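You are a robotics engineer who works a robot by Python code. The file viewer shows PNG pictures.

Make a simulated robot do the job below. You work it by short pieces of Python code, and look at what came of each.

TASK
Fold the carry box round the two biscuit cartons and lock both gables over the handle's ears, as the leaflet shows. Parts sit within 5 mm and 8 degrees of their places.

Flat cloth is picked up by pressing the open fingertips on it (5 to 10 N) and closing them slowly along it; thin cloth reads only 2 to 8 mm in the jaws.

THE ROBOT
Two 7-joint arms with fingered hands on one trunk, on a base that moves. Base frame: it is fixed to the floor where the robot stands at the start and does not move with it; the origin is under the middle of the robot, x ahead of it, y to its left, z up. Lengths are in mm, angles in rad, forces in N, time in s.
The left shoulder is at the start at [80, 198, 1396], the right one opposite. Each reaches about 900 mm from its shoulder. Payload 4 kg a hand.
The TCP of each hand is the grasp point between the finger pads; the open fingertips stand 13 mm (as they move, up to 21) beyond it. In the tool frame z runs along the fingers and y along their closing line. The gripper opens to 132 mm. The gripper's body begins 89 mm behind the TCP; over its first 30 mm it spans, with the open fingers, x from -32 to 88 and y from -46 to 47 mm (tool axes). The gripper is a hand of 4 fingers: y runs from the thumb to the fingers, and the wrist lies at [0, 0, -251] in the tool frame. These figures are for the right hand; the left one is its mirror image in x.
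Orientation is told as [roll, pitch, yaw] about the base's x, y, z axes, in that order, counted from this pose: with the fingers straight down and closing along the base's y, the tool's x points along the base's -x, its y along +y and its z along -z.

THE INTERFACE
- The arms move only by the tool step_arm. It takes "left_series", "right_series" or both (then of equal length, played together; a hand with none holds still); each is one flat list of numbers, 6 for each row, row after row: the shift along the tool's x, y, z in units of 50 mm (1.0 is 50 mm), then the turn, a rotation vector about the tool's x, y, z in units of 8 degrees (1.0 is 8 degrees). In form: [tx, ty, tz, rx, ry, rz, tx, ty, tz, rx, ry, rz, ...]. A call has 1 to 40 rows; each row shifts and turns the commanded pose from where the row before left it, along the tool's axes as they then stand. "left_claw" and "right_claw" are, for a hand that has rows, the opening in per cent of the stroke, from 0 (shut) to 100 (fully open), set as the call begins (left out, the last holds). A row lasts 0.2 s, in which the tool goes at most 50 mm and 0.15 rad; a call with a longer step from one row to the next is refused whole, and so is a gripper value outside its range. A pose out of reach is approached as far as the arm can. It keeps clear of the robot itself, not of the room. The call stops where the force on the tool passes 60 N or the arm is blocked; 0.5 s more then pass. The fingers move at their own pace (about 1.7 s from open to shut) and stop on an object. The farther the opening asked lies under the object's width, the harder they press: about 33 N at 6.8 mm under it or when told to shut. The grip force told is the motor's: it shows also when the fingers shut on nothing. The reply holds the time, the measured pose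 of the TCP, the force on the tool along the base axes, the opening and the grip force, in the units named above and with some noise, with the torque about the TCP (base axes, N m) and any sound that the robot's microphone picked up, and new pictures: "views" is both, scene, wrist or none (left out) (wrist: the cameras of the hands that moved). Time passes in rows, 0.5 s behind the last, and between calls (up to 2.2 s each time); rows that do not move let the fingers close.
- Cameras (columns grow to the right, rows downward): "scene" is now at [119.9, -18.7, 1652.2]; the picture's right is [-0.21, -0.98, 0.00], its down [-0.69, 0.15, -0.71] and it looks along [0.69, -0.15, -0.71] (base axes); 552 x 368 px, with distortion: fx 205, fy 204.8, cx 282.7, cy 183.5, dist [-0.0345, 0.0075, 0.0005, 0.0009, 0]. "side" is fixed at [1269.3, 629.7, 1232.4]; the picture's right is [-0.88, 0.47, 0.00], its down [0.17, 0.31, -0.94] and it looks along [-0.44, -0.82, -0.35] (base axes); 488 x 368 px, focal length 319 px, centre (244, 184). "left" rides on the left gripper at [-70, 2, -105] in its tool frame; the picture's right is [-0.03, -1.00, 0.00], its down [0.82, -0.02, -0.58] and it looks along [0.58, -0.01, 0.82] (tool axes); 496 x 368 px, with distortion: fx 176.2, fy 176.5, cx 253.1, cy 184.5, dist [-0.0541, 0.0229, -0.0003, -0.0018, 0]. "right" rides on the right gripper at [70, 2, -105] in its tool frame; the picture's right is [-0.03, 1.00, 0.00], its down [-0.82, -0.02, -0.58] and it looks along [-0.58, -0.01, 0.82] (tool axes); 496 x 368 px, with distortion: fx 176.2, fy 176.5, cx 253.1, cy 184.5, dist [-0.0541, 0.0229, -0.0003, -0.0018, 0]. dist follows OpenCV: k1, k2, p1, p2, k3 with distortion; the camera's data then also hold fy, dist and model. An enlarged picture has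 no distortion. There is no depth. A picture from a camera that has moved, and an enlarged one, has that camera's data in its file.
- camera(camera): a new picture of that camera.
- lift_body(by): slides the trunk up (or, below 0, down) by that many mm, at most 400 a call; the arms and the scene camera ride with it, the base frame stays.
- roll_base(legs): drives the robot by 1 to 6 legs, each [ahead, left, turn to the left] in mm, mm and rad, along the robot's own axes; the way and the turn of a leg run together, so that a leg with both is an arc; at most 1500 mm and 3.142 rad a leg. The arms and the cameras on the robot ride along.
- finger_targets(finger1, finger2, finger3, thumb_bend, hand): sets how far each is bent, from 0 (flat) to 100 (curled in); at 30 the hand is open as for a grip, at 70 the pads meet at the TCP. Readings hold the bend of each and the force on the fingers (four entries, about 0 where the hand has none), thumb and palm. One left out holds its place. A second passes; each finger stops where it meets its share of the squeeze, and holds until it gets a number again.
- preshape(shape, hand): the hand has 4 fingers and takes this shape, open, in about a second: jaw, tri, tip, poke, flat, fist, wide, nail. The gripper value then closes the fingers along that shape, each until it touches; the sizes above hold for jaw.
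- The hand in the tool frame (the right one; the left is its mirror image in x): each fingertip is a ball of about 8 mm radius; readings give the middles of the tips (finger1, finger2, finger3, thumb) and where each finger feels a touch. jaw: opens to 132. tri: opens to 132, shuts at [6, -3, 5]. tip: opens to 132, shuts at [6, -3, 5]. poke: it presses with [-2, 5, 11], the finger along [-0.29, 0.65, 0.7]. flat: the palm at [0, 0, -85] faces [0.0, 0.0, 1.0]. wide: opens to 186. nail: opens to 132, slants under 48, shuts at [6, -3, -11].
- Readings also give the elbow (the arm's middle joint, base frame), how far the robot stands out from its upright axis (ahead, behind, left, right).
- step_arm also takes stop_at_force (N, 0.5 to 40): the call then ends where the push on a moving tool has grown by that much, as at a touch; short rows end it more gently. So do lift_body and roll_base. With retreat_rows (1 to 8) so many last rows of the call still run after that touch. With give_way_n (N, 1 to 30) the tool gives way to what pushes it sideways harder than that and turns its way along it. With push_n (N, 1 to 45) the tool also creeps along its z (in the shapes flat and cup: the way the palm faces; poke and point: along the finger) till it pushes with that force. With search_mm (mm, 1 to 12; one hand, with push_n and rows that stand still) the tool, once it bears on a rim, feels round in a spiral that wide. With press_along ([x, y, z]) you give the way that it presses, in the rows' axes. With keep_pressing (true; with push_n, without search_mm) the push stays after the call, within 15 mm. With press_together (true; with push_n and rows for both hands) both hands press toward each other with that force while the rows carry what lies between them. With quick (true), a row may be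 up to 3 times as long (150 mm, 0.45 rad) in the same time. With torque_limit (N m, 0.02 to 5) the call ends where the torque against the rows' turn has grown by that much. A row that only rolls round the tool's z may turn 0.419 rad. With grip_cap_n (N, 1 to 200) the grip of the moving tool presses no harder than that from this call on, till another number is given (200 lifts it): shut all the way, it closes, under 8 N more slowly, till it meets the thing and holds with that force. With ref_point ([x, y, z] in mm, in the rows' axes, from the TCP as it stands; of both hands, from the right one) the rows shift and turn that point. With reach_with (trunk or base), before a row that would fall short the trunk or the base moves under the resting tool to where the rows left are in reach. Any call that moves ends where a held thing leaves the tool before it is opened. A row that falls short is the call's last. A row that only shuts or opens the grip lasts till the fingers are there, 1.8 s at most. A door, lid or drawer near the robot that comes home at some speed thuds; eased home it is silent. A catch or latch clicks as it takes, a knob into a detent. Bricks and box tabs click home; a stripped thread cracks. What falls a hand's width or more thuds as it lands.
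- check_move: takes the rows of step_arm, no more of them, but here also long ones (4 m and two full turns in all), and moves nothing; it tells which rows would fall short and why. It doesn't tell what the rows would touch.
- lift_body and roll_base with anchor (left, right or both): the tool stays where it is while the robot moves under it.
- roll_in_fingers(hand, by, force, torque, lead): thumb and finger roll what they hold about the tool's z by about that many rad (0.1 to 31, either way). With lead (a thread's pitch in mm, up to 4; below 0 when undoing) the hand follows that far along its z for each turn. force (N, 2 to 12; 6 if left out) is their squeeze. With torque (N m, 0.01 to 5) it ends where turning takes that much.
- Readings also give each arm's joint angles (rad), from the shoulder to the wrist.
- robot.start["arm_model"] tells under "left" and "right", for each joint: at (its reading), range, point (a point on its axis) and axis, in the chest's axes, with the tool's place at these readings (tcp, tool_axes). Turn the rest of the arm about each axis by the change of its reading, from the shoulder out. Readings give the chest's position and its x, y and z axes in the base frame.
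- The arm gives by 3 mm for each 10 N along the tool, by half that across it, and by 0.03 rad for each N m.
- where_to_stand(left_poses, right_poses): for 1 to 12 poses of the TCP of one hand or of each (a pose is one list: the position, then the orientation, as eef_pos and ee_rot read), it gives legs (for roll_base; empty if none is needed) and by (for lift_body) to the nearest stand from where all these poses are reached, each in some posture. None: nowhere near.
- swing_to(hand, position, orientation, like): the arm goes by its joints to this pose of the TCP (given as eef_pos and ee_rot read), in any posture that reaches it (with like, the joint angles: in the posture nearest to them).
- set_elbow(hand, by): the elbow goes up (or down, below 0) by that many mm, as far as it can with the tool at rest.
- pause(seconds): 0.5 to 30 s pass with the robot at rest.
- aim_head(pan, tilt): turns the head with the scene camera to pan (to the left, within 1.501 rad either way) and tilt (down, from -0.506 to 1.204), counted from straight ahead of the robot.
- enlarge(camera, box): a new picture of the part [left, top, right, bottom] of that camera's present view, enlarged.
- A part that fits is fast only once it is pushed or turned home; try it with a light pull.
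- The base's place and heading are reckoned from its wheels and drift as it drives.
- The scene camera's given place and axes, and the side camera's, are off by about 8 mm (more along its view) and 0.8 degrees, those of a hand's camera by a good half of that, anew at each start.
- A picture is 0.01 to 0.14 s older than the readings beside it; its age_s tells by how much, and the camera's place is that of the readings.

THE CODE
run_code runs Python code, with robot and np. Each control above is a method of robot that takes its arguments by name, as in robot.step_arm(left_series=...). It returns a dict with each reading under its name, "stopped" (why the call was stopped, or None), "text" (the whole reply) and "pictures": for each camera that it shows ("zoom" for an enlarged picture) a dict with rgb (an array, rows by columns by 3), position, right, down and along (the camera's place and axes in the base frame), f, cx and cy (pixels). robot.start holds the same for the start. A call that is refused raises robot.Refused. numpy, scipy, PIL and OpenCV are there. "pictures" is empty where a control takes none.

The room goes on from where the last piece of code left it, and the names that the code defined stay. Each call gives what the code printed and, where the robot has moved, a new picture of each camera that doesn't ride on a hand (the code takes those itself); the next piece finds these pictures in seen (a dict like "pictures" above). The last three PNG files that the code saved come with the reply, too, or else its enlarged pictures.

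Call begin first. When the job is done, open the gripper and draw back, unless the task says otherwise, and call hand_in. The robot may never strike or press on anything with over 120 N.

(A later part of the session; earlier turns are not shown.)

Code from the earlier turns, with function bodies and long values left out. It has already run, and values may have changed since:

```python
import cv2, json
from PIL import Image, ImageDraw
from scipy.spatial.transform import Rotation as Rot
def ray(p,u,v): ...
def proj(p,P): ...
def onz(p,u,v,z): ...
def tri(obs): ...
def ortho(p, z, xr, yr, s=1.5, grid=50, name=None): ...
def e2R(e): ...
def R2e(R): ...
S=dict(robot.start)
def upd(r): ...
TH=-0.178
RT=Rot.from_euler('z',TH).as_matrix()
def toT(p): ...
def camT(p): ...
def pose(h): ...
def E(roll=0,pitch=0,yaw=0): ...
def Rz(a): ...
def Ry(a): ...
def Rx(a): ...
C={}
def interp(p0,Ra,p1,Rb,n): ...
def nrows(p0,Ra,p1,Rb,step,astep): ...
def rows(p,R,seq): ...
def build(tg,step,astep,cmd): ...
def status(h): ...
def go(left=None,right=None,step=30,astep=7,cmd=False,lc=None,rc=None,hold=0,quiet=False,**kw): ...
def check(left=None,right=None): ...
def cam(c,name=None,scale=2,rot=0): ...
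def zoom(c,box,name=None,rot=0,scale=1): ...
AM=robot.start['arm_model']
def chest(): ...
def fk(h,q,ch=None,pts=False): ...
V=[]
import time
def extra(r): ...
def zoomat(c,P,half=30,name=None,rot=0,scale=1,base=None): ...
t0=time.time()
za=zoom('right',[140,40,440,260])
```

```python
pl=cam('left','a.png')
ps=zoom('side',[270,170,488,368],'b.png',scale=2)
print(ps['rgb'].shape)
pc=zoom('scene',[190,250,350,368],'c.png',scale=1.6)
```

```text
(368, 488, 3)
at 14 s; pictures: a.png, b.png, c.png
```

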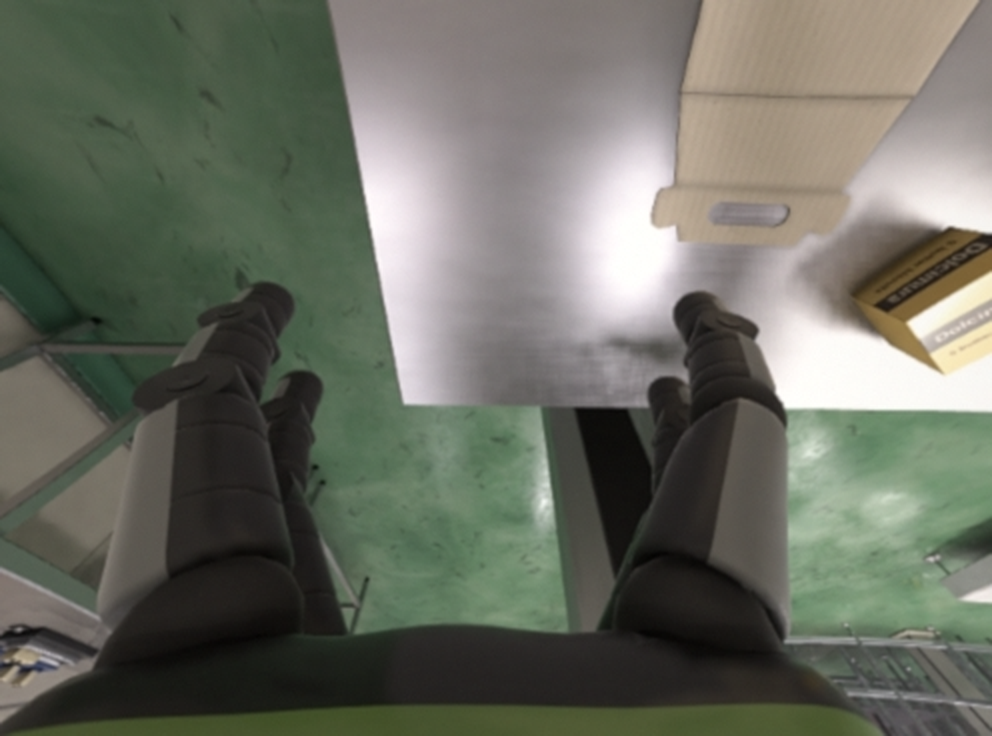

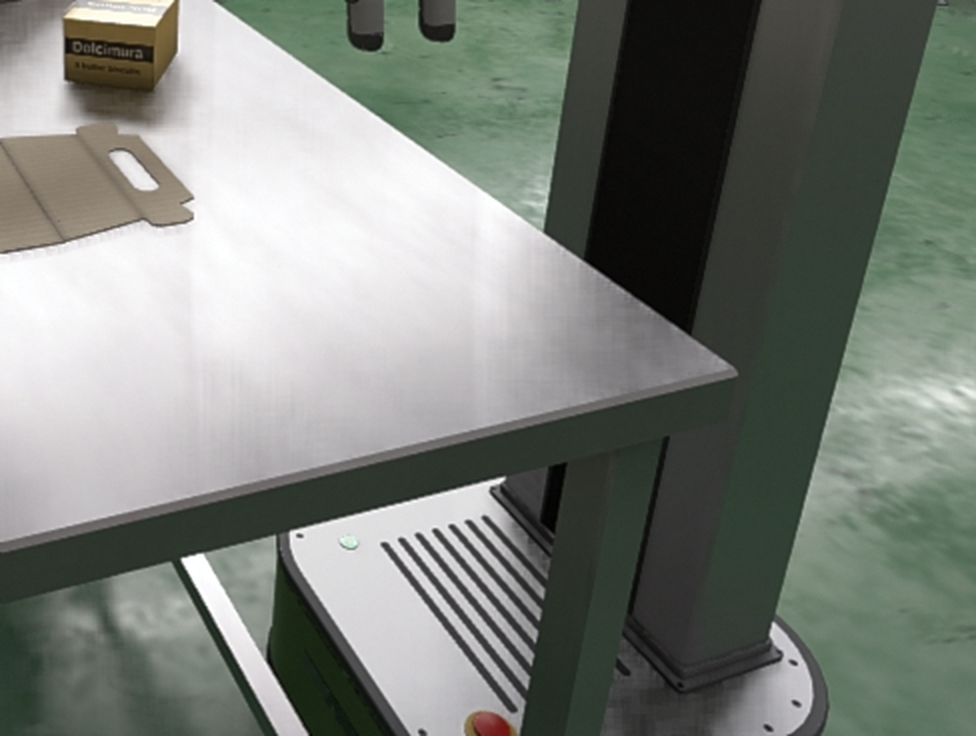

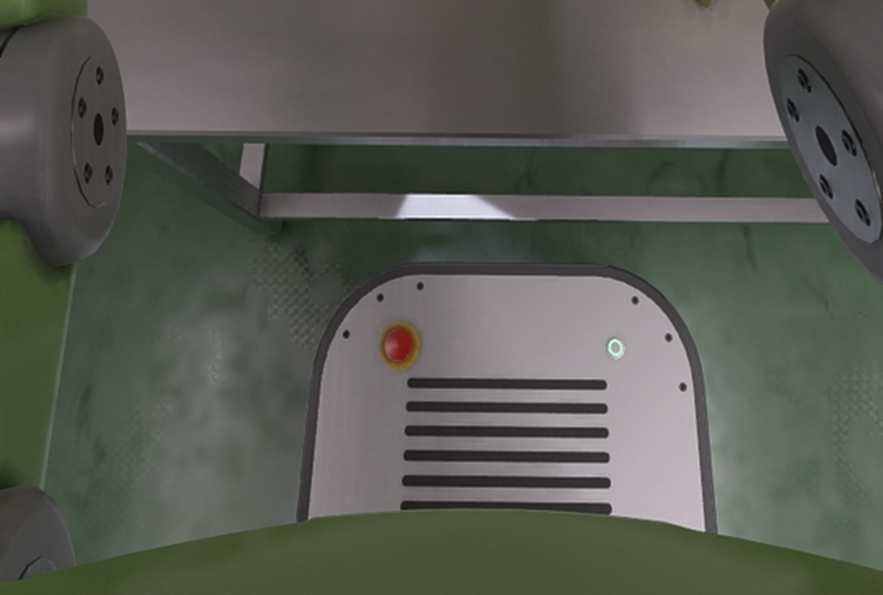

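```python
FE={'a':(1012,197),'b':(1115,197),'c':(1012,29),'d':(1115,29),'e':(1012,267),'f':(1115,267),'g':(1012,-42),'h':(1115,-42),
    'sl':(1063,293),'sr':(1064,-68),'nh1':(868,146),'nh2':(868,80),'fh1':(1262,146),'fh2':(1262,80)}
VIEWS={'left':[],'right':[]}
def survey(h):
    base=cam(h); tp,tR=pose(h); out={'tp':tp,'tR':tR,'base':base,'z':{}}
    for k,(u,v) in FE.items():
        P=np.array([u,v,850.]); 
        if (P-base['position'])@base['along']<30: continue
        uv=proj(base,P)[0]
        if not(25<uv[0]<471 and 20<uv[1]<280): continue
        if uv[1]>125 and (85<uv[0]<190 or 320<uv[0]<430): continue
        out['z'][k]=zoomat(h,P,30,base=base)
    VIEWS[h].append(out); print(h,list(out['z']))
    return out
survey('right')
go(right=([1000,110,950],E(0,0,0))); survey('right')
go(right=([980,110,1010],E(0,0,90))); survey('right')
cam('right','a.png');
```

```text
right ['a', 'c', 'd', 'e', 'g', 'h', 'fh1', 'fh2']
right: p=[999.  110.  949.9] rpy=[-0.1 -0.1 -0.1] F=[0.9 0.3 0.2] w=131.8 g=0.1 ff=[0.1, 0.0, 0.0, 0.0, 0.1, 0.0] q=[-0.44  0.82  0.18  0.61  2.5   1.96  1.36]
right ['b', 'd', 'fh1', 'fh2']
right: p=[ 980.6  109.2 1011. ] rpy=[ 0.1 -0.1 90.3] F=[ 0.3 -0.   0.3] w=131.8 g=0.1 ff=[0.0, 0.0, 0.0, 0.0, 0.0, 0.0] q=[-0.44  0.61  0.61  0.55  2.37  2.2  -0.34]
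right ['a', 'c', 'd', 'e', 'sl', 'nh2', 'fh1', 'fh2']
at 19 s; pictures: scene, side, a.png
```

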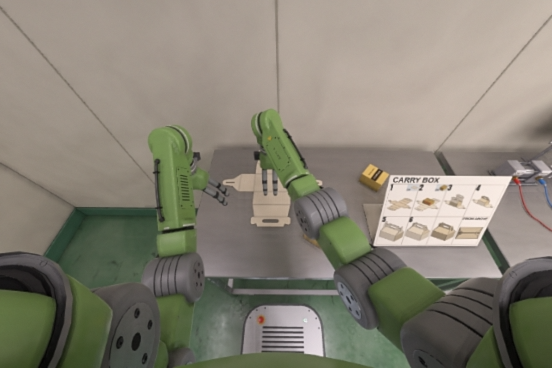

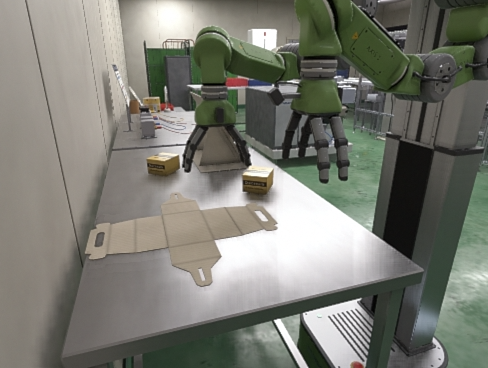

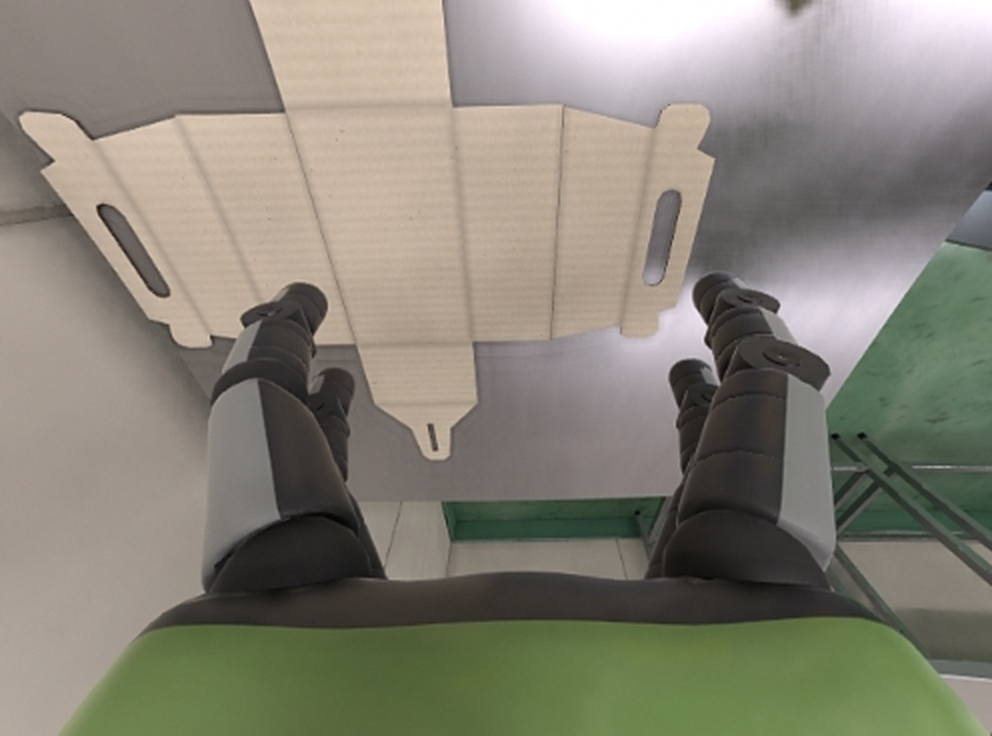

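```python
go(right=([960,60,1030],E(0,0,175))); survey('right')
go(right=([1000,130,1000],E(0,0,60))); survey('right')
go(right=([1000,60,1000],E(0,0,-30))); survey('right')
go(right=([980,120,1000],E(0,0,-88))); survey('right')
go(right=([830,-90,1010],E(0,0,-10))); survey('right'); 
cam('right','a.png');
go(left=([900,260,1040],E(0,0,90))); survey('left')
go(left=([980,110,1010],E(0,0,90))); survey('left')
go(left=([1000,110,1020],E(0,0,180))); survey('left')
go(left=([990,110,1000],E(0,0,268))); survey('left')
go(left=([1000,110,950],E(0,0,200))); survey('left')
cam('left','b.png');
```

```text
right: p=[ 959.3   59.2 1031.2] rpy=[ -0.1   0.  174.8] F=[-0.1  0.6  0.2] w=131.8 g=0.0 ff=[0.0, 0.0, 0.1, 0.0, 0.2, 0.1] q=[-0.38  0.33  1.06  0.37  2.37  2.2  -1.88]
right ['a', 'c', 'e', 'g', 'sl', 'nh1', 'nh2']
right: p=[1000.8  132.2  999.4] rpy=[-0.2 -0.1 60.1] F=[ 0.5  0.3 -0.1] w=131.8 g=0.0 ff=[0.0, 0.1, 0.1, 0.0, 0.1, 0.0] q=[-0.47  0.85  0.28  0.54  2.45  2.05  0.3 ]
right ['a', 'b', 'c', 'd', 'e', 'f', 'h', 'sl', 'nh1']
right: p=[ 999.2   58.5 1000.5] rpy=[ -0.2   0.1 -29.6] F=[-0.4 -0.1 -0.1] w=131.8 g=0.1 ff=[0.0, 0.0, 0.1, 0.0, 0.1, 0.1] q=[-0.35  0.69  0.29  0.85  2.29  2.31  1.59]
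right ['a', 'c', 'd', 'e', 'f', 'g', 'h', 'sl', 'sr']
right: p=[ 980.6  120.6 1000.8] rpy=[ -0.1  -0.1 -88.4] F=[ 0.1 -1.2  0.3] w=131.8 g=0.1 ff=[0.0, 0.0, 0.0, 0.1, 0.0, 0.0] q=[-0.46  0.79  0.13  0.93  2.28  2.34  2.71]
right ['a', 'b', 'c', 'g', 'sr', 'nh1', 'fh1']
right: p=[ 830.4  -91.2 1008.3] rpy=[ 0.3  0.  -9.9] F=[-0.3  0.5  0.8] w=131.8 g=0.0 ff=[0.1, 0.0, 0.0, 0.0, 0.0, 0.1] q=[-0.12 -0.38  1.11  1.27  2.03  2.66  0.76]
right ['e', 'f', 'g', 'h', 'sl', 'sr', 'nh1', 'nh2']
left: p=[ 901.5  258.2 1040.6] rpy=[-0.1  0.1 90. ] F=[ 0.  -0.1 -0.1] w=131.9 g=0.0 ff=[0.0, 0.0, 0.0, 0.0, 0.0, 0.0] q=[ 0.   -0.02  0.92  1.16  1.83  2.88 -1.32]
left ['a', 'c', 'e', 'f', 'g', 'sl', 'sr', 'nh1', 'nh2']
left: p=[ 979.4  109.9 1012.4] rpy=[-0.  -0.1 89.9] F=[ 0.5 -0.3 -0.7] w=131.9 g=0.0 ff=[0.1, 0.1, 0.0, 0.0, 0.0, 0.1] q=[-0.28  0.52  0.35  1.04  2.19  2.46 -0.68]
left ['a', 'b', 'c', 'g', 'h', 'sr', 'nh1', 'fh1']
left: p=[ 999.8  112.9 1016.5] rpy=[  -0.2   -0.1 -179.9] F=[-0.2  0.9 -0.4] w=131.9 g=0.0 ff=[0.1, 0.0, 0.1, 0.0, 0.1, 0.0] q=[-0.26  0.69  0.13  1.08  2.19  2.45  0.89]
left ['a', 'b', 'c', 'd', 'g', 'fh1', 'fh2']
left: p=[ 989.3  108.5 1001.2] rpy=[  0.    0.1 -92.3] F=[-0.   0.2 -0.5] w=131.9 g=0.0 ff=[0.1, 0.0, 0.0, 0.1, 0.1, 0.0] q=[-0.27  0.7   0.01  1.18  2.21  2.43  2.44]
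left ['a', 'c', 'd', 'e', 'sl', 'nh2', 'fh1', 'fh2']
left: p=[998.8 109.2 950.4] rpy=[   0.3    0.1 -159.9] F=[-0.2  0.6  0.3] w=131.9 g=0.0 ff=[0.0, 0.0, 0.0, 0.1, 0.0, 0.0] q=[-0.26  0.72 -0.02  1.05  2.38  2.17  1.43]
left ['a', 'b', 'c', 'f', 'g', 'fh1', 'fh2']
at 48 s; pictures: scene, side, a.png, b.png
```

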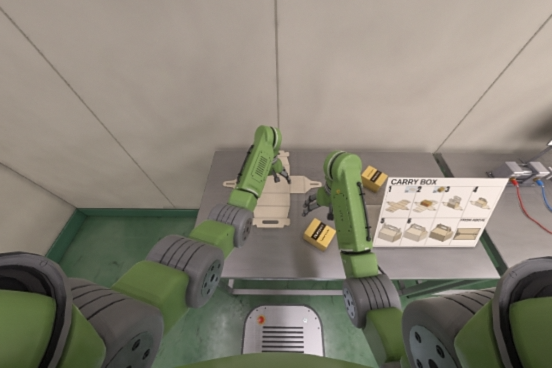

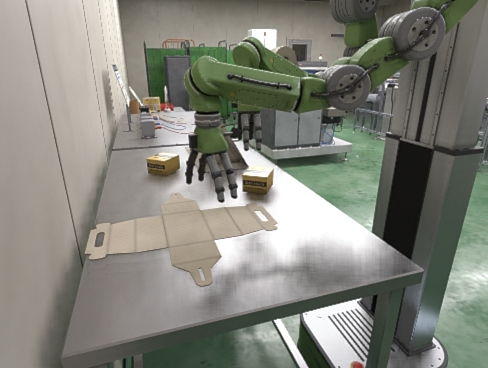

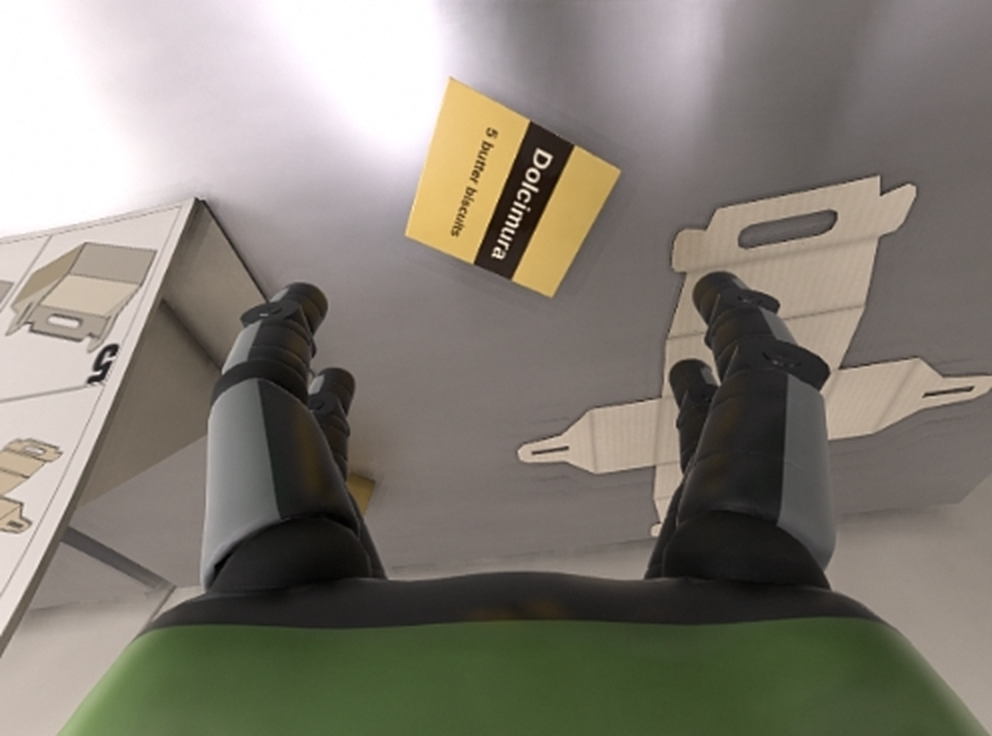

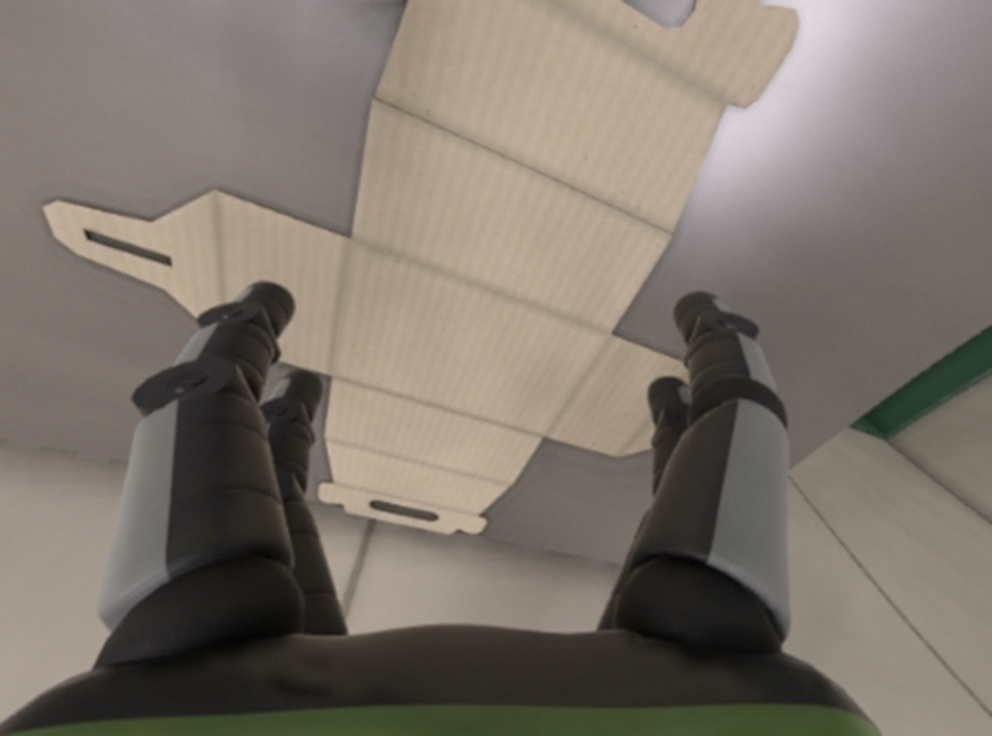

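```python
import pickle
pickle.dump(VIEWS,open('views.pkl','wb'))
def patch(p,u,v,half=20,s=2.5,z=850): return ortho(p,z,(u-half,u+half),(v-half,v+half),s,grid=0)
allv=[(h,i,w) for h in('right','left') for i,w in enumerate(VIEWS[h])]
M=np.zeros((len(allv)*80,len(FE)*80,3),np.uint8)
for r_,(h,i,w) in enumerate(allv):
    for c_,k in enumerate(FE):
        if k in w['z']: M[r_*80:r_*80+80,c_*80:c_*80+80]=patch(w['z'][k],*FE[k],20,2)[:80,:80]
Image.fromarray(M).save('a.png')
```

```text
at 48 s; pictures: a.png
```

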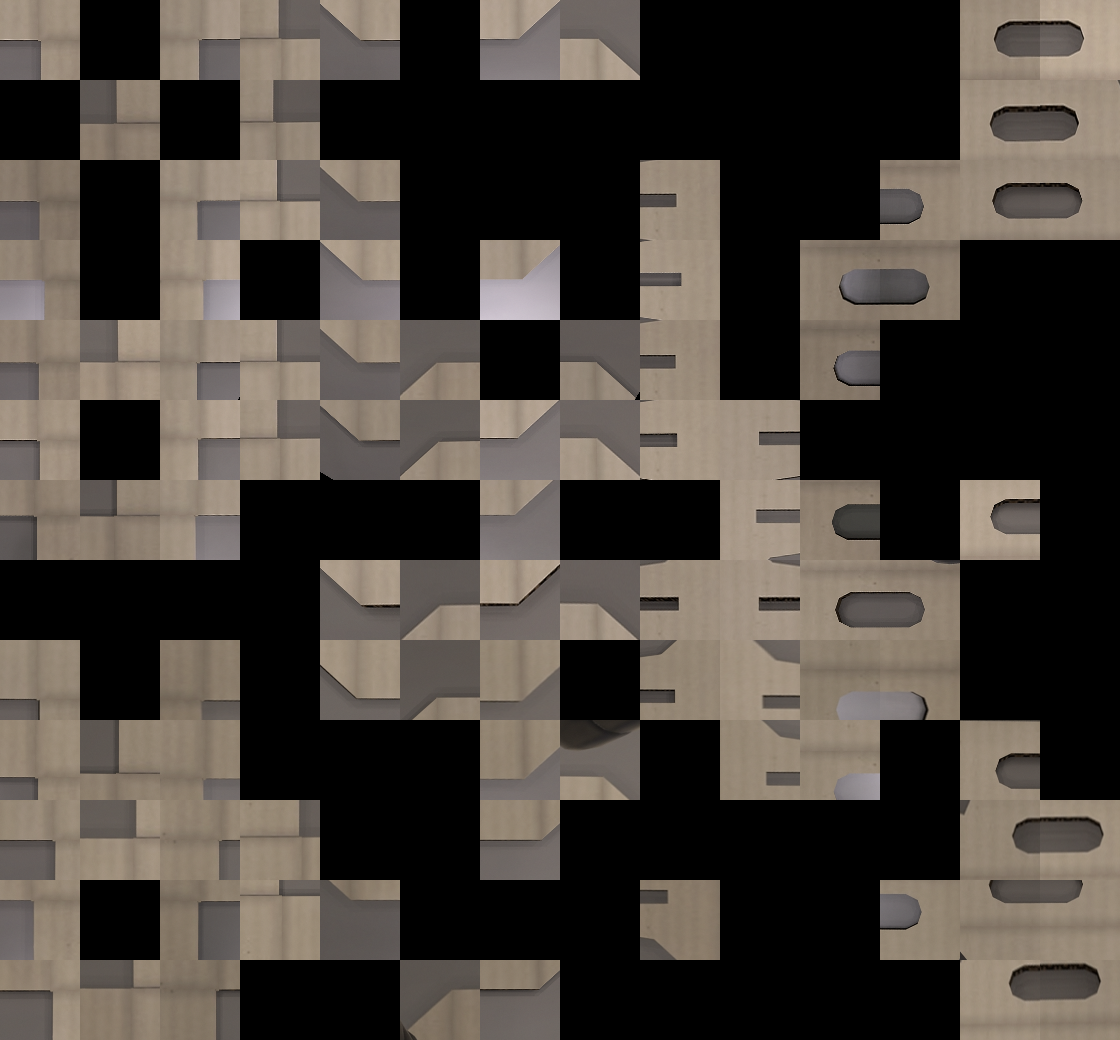

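```python
from scipy.optimize import least_squares
def cmask(im):
    f=im.astype(float); c=(f[...,0]-f[...,2])/(f.sum(2)/3+1)
    return cv2.GaussianBlur(((c>0.13)&(f.sum(2)>230)).astype(np.float32),(0,0),1.0)
s=4; OBS=[]
for k,(u,v) in FE.items():
    ref=next(w for w in VIEWS['right'] if k in w['z'])
    T=cmask(patch(ref['z'][k],u,v,9,s))
    for h,i,w in allv:
        if k not in w['z']: continue
        I=cmask(patch(w['z'][k],u,v,28,s))
        m=cv2.matchTemplate(I,T,cv2.TM_SQDIFF); mn,_,loc,_=cv2.minMaxLoc(m)
        dv=-(loc[0]/s-19); du=-(loc[1]/s-19)
        if mn<250: OBS.append((h,i,k,proj(w['z'][k],[u+du,v+dv,850])[0]))
        else: print('skip',h,i,k,mn)
CAL={'left':np.zeros(6),'right':np.zeros(6)}
def fix(p,c):
    q=dict(p); Rc=np.stack([p['right'],p['down'],p['along']],1)
    q['position']=np.array(p['position'])+Rc@c[:3]; Rn=Rc@Rot.from_rotvec(c[3:]).as_matrix()
    q['right'],q['down'],q['along']=Rn.T; return q
keys=list(FE)
def res(x):
    cal={'left':x[:6],'right':x[6:12]}; P=x[12:].reshape(-1,3); out=[]
    for h,i,k,uv in OBS:
        o,d=ray(fix(VIEWS[h][i]['z'][k],cal[h]),*uv); X=P[keys.index(k)]-o
        out+=list(X-d*(X@d))
    return np.r_[out,x[:3]/20,x[6:9]/20]
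x0=np.r_[np.zeros(12),np.array([[*FE[k],850] for k in keys]).ravel()]
sol=least_squares(res,x0,loss='soft_l1',f_scale=0.5,x_scale=np.r_[[1,1,1,.005,.005,.005]*2,np.ones(3*len(keys))])
print(np.sqrt(np.mean(res(sol.x)**2)), len(OBS))
CAL={'left':sol.x[:6],'right':sol.x[6:12]}
for h in CAL: print(h,CAL[h][:3],np.degrees(CAL[h][3:]))
for k,P in zip(keys,sol.x[12:].reshape(-1,3)): print(k,P)
```

```text
skip left 2 b 336.5556640625
skip left 4 b 588.38427734375
skip left 2 d 637.8564453125
skip left 0 f 732.84423828125
skip left 4 f 1389.146728515625
skip left 0 g 477.3504638671875
skip left 1 h 334.18359375
skip left 1 fh1 649.5751953125
skip left 3 fh2 575.380615234375
0.4332324038711062 90
left [ 6.12 -1.23 -1.67] [-0.19  0.62  0.15]
right [-1.59  3.56 -4.49] [0.18 0.03 0.11]
a [1012.55  199.03  851.12]
b [1119.41  197.42  850.73]
c [1012.21   28.29  851.76]
d [1116.53   28.36  851.21]
e [1012.57  270.04  851.7 ]
f [1116.7   266.99  853.13]
g [1011.94  -43.63  851.58]
h [1115.05  -43.11  853.37]
sl [1064.76  295.13  851.82]
sr [1063.58  -69.76  853.  ]
nh1 [866.98 149.28 852.18]
nh2 [867.13  79.85 852.52]
fh1 [1266.47  147.23  850.57]
fh2 [1266.62   79.75  849.87]
at 48 s; pictures: none, as the robot has not moved
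```

```python
CAL['side']=np.zeros(6); CAL['scene']=np.zeros(6)
def save(p,name,scale=1,rot=0):
    im=Image.fromarray(p['rgb'] if isinstance(p,dict) else p)
    if scale!=1: im=im.resize((int(im.width*scale),int(im.height*scale)),Image.LANCZOS)
    im.rotate(rot,expand=True).save(name)
def cam(c,name=None,scale=2,rot=0):
    p=fix(camT(robot.camera(camera=c)['pictures'][c]),CAL[c])
    if name: save(p,name,scale,rot)
    return p
def zoom(c,box,name=None,rot=0,scale=1):
    p=fix(camT(robot.enlarge(camera=c,box=[int(round(b)) for b in box])['pictures']['zoom']),CAL[c])
    if name: save(p,name,scale,rot)
    return p
go(left=([900,330,1040],E(0,0,180)))
c1a=zoom('right',[185,25,335,160],'a.png',scale=2)
go(right=([800,-190,1010],E(0,0,60)))
c1b=zoomat('right',[[800,-90,880]],70,'b.png',scale=2)
```

```text
left: p=[ 900.   332.2 1040.9] rpy=[  0.1   0.  180. ] F=[-0.2  1.   0.5] w=131.9 g=0.1 ff=[0.1, 0.0, 0.1, 0.0, 0.0, 0.0] q=[0.17 0.   0.94 1.12 1.83 2.88 0.09]
right: p=[ 799.7 -190.1 1010.8] rpy=[ 0.1  0.1 60.2] F=[0.5 0.5 0. ] w=131.8 g=0.1 ff=[0.1, 0.0, 0.1, 0.0, 0.0, 0.1] q=[ 0.15 -0.66  1.45  1.13  2.18  2.47 -0.59]
at 53 s; pictures: scene, side, a.png, b.png
```

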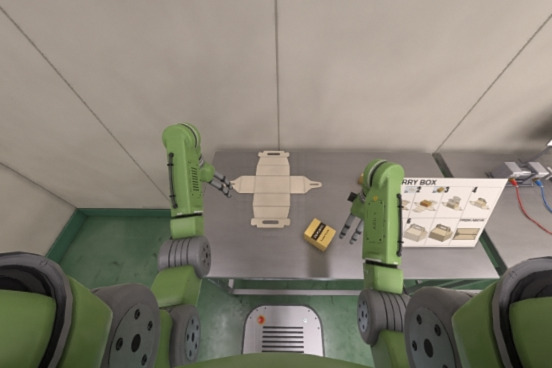

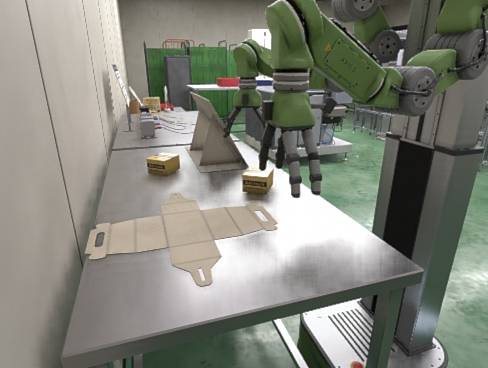

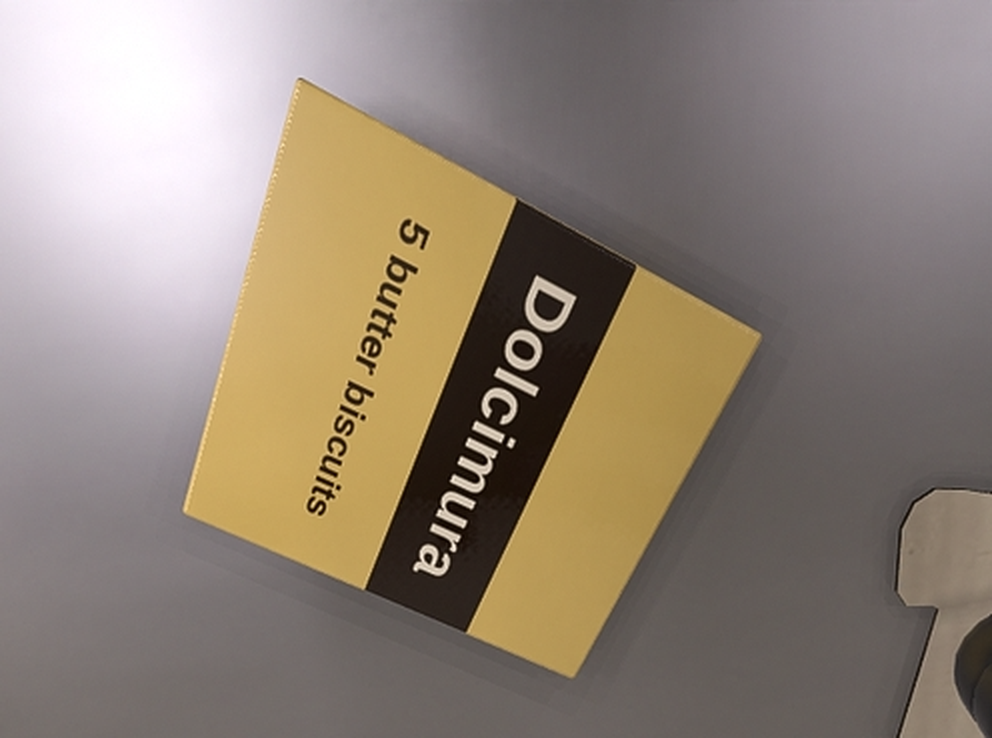

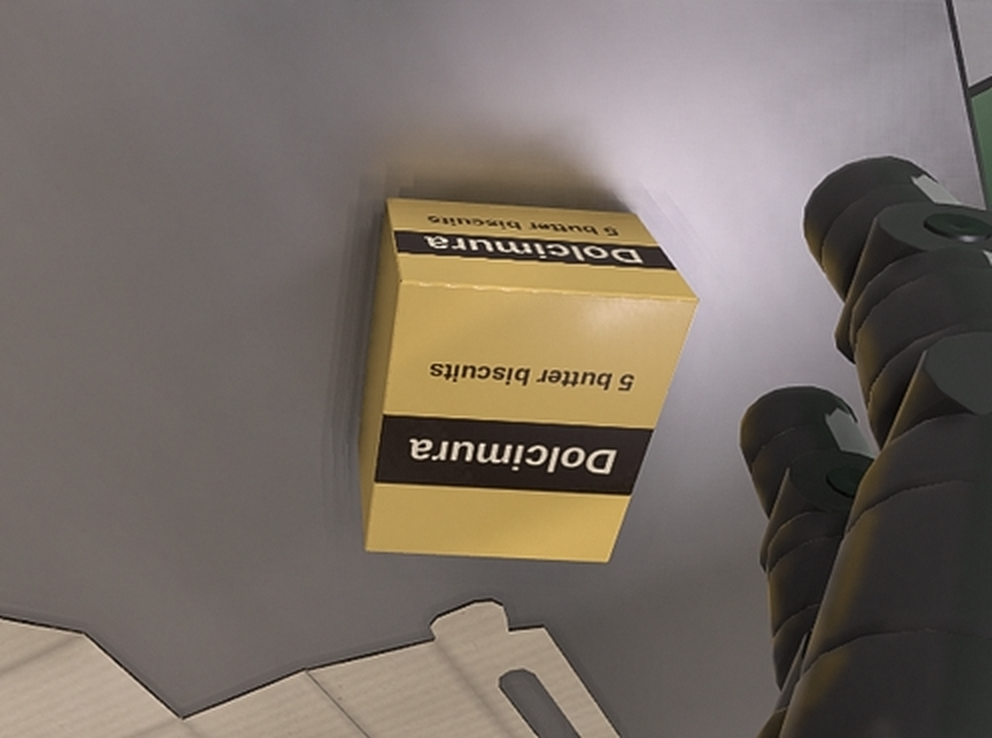

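```python
def hp(u,v,s=2): return ((u+0.5)/s-0.5,(v+0.5)/s-0.5)
A=[(299,77),(762,335),(573,679),(183,512)]; B=[(699,298),(609,562),(366,550),(401,281)]
Q=[]
for a,b in zip(A,B):
    X,e=tri([(c1a,*hp(*a)),(c1b,*hp(*b))]); Q.append(X); print(X,e)
Q=np.array(Q); print([np.linalg.norm(Q[i]-Q[i-1]) for i in range(4)],Q.mean(0))
def rectfit(Q):
    c=Q.mean(0); e1=(Q[1]-Q[0]+Q[2]-Q[3])/2; e2=(Q[3]-Q[0]+Q[2]-Q[1])/2
    print('centre',c,'e1',np.linalg.norm(e1).round(1),np.degrees(np.arctan2(e1[1],e1[0])).round(1),'e2',np.linalg.norm(e2).round(1),np.degrees(np.arctan2(e2[1],e2[0])).round(1)); return c
rectfit(Q)
print(onz(c1b,*hp(386,198),850),onz(c1b,*hp(636,213),850))
r=upd(robot.aim_head(pan=-0.4,tilt=0.85))
```

```text
[ 738.67 -101.99  911.06] [0.0, 0.0]
[793.3  -25.24 912.48] [0.1, 0.1]
[857.25 -70.08 911.79] [0.1, 0.1]
[ 802.54 -147.3   911.3 ] [0.1, 0.1]
[np.float64(78.31450325165738), np.float64(94.22090012475711), np.float64(78.11246838971962), np.float64(94.64118024593235)] [797.94 -86.15 911.66]
centre [797.94 -86.15 911.66] e1 94.4 54.6 e2 78.2 -35.2
[ 803.61 -145.59  850.  ] [738.25 -99.57 850.  ]
at 55 s; pictures: scene, side
```

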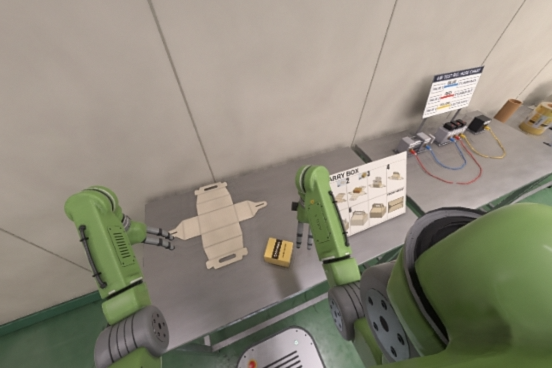

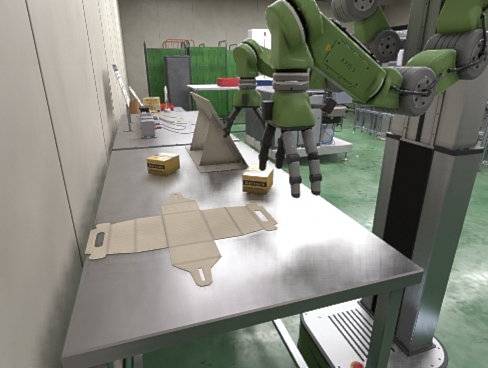

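```python
go(right=([900,-120,1030],E(0,0,0)))
go(right=([980,-170,1020],E(0,0,-75)))
cam('right','c.png')
c2a=zoomat('right',[[1089,-353,880]],55,'a.png',scale=2)
go(right=([1000,-230,1010],E(0,0,-15)))
c2b=zoomat('right',[[1089,-353,880]],55,'b.png',scale=2)
```

```text
right: p=[ 900.2 -117.6 1029.7] rpy=[ 0.1 -0.2 -0.1] F=[-0.1  0.3 -0.2] w=131.8 g=0.0 ff=[0.1, 0.0, 0.0, 0.0, 0.0, 0.1] q=[-0.05 -0.09  1.08  1.02  2.03  2.66  0.5 ]
right: p=[ 979.3 -170.4 1019. ] rpy=[ -0.3   0.  -74.8] F=[ 0.2 -0.3 -0.2] w=131.8 g=0.1 ff=[0.0, 0.0, 0.0, 0.0, 0.0, 0.0] q=[0.06 0.43 0.46 1.08 2.08 2.6  1.75]
right: p=[1002.2 -230.5 1011.3] rpy=[  0.2  -0.5 -14.9] F=[ 0.5 -0.5  0.9] w=131.8 g=0.0 ff=[0.0, 0.0, 0.0, 0.1, 0.0, 0.1] q=[0.17 0.5  0.49 0.89 2.25 2.38 0.77]
at 62 s; pictures: scene, side, c.png, a.png, b.png
```

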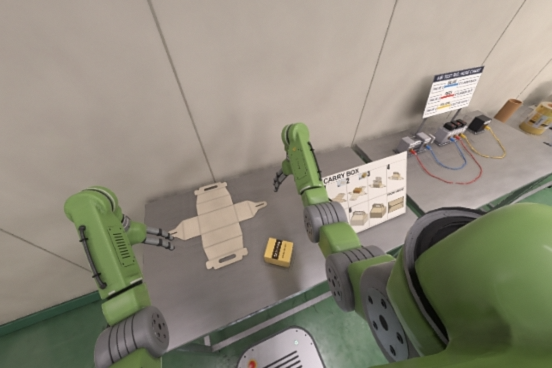

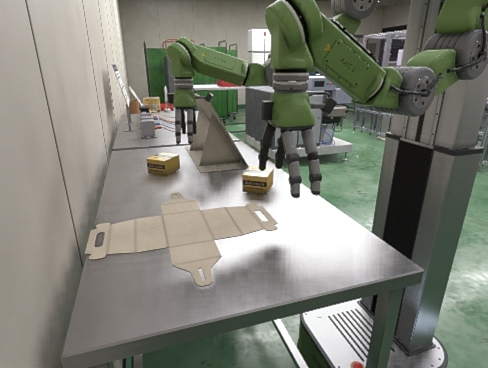

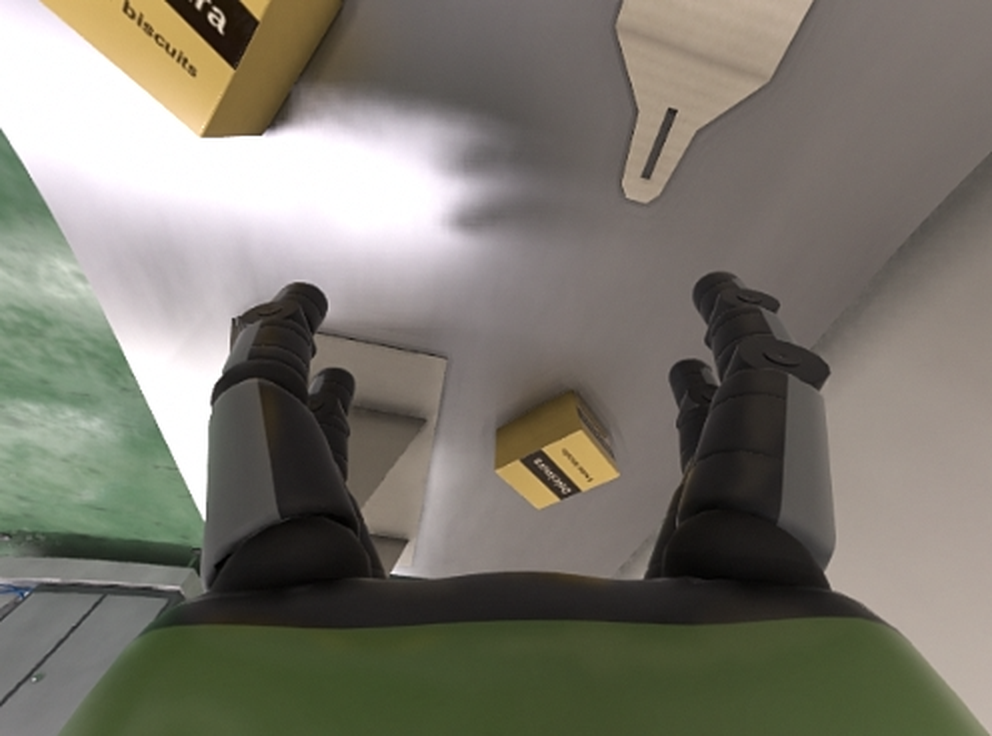

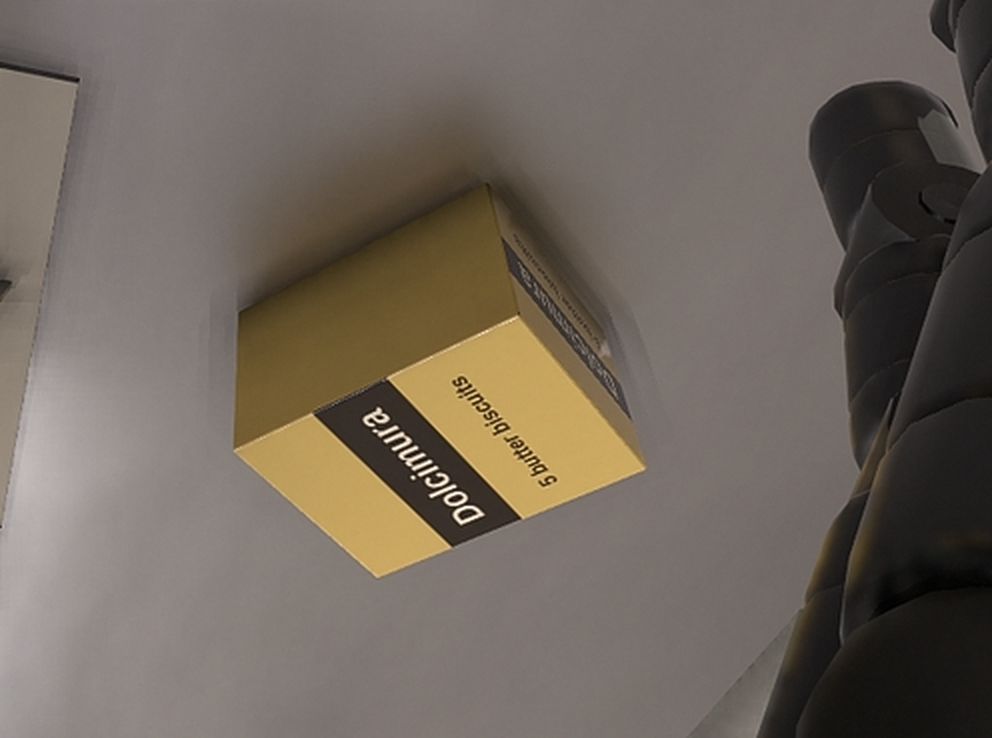

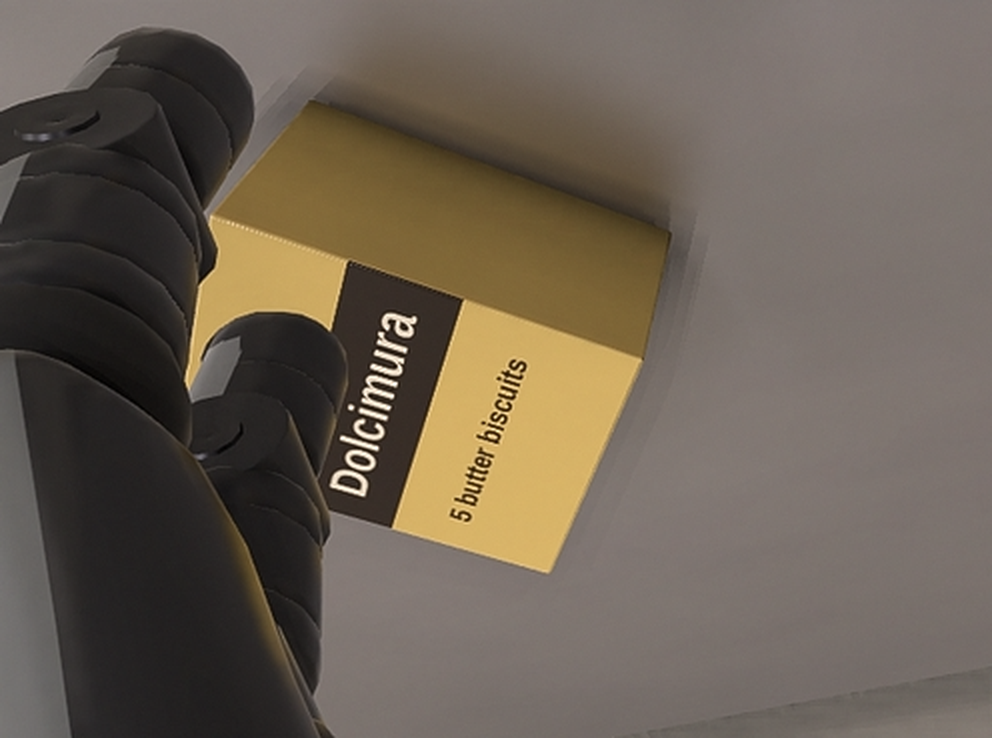

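```python
A=[(233,449),(519,315),(647,468),(377,577)]; B=[(211,214),(643,359),(550,574)]
for a,b in zip(A,B): print(tri([(c2a,*hp(*a)),(c2b,*hp(*b))]))
Q2=np.array([onz(c2a,*hp(*a),911.7) for a in A]); print(Q2); c2=rectfit(Q2)
sd=cam('side'); s0=camT(robot.start['pictures']['scene'])
print('leaflet top',tri([(s0,341,145),(sd,189,91)]), tri([(s0,428,144),(sd,188,84)]))
def ik(h,p,R,q0=None,ch=None,wq=0.3):
    m=AM[h]; lo,hi=np.array(m['range']).T; q0=np.clip(np.array(S[h+'_joint angles'] if q0 is None else q0,float),lo+1e-3,hi-1e-3)
    def f(q):
        a,Ra=fk(h,q,ch); return np.r_[a-p,200*Rot.from_matrix(R.T@Ra).as_rotvec(),wq*(q-q0)]
    s=least_squares(f,q0,bounds=(lo,hi)); e=f(s.x)
    return s.x,np.linalg.norm(e[:3]),np.degrees(np.linalg.norm(e[3:6])/200)
status('right'); print(S['chest position'])
```

```text
(array([1014.41, -377.16,  908.37]), [0.2, 0.2])
(array([1076.35, -303.94,  909.22]), [0.0, 0.0])
(array([1136.16, -355.12,  909.25]), [0.4, 0.4])
[[1013.41 -372.86  911.7 ]
 [1075.08 -301.71  911.7 ]
 [1133.78 -351.94  911.7 ]
 [1072.11 -423.7   911.7 ]]
centre [1073.59 -362.55  911.7 ] e1 94.4 49.2 e2 77.5 -40.7
leaflet top (array([ 947.43, -307.28, 1119.22]), [28.7, 28.7]) (array([ 899.41, -700.56, 1132.86]), [13.4, 13.4])
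right: p=[1002.2 -230.5 1011.3] rpy=[  0.2  -0.5 -14.9] F=[ 0.5 -0.5  0.9] w=131.8 g=0.0 ff=[0.0, 0.0, 0.0, 0.1, 0.0, 0.1] q=[0.17 0.5  0.49 0.89 2.25 2.38 0.77]
[389.6, -11.6, 1417.0]
at 62 s; pictures: none, as the robot has not moved
```

```python
go(right=([900,-60,1030],E(0,0,0)))
go(right=([800,-80,1030],E(0,0,-35)))
la=zoom('scene',[270,130,420,260],'a.png',scale=1.6)
lb=zoom('side',[130,70,270,185],'b.png',scale=1.6)
lc=cam('right','c.png')
```

```text
right: p=[ 898.7  -57.9 1029.4] rpy=[ 0.1  0.1 -0.1] F=[ 0.7  0.8 -0.1] w=131.8 g=0.2 ff=[0.0, 0.0, 0.0, 0.1, 0.0, 0.0] q=[-0.18 -0.01  0.94  1.1   1.94  2.76  0.55]
right: p=[ 800.5  -82.9 1031.2] rpy=[ -0.1   0.1 -35.3] F=[-0.3 -0.2  0. ] w=131.8 g=0.1 ff=[0.0, 0.1, 0.0, 0.0, 0.0, 0.0] q=[-0.16 -0.51  1.25  1.33  1.83  2.88  1.04]
at 65 s; pictures: scene, side, a.png, b.png, c.png
```

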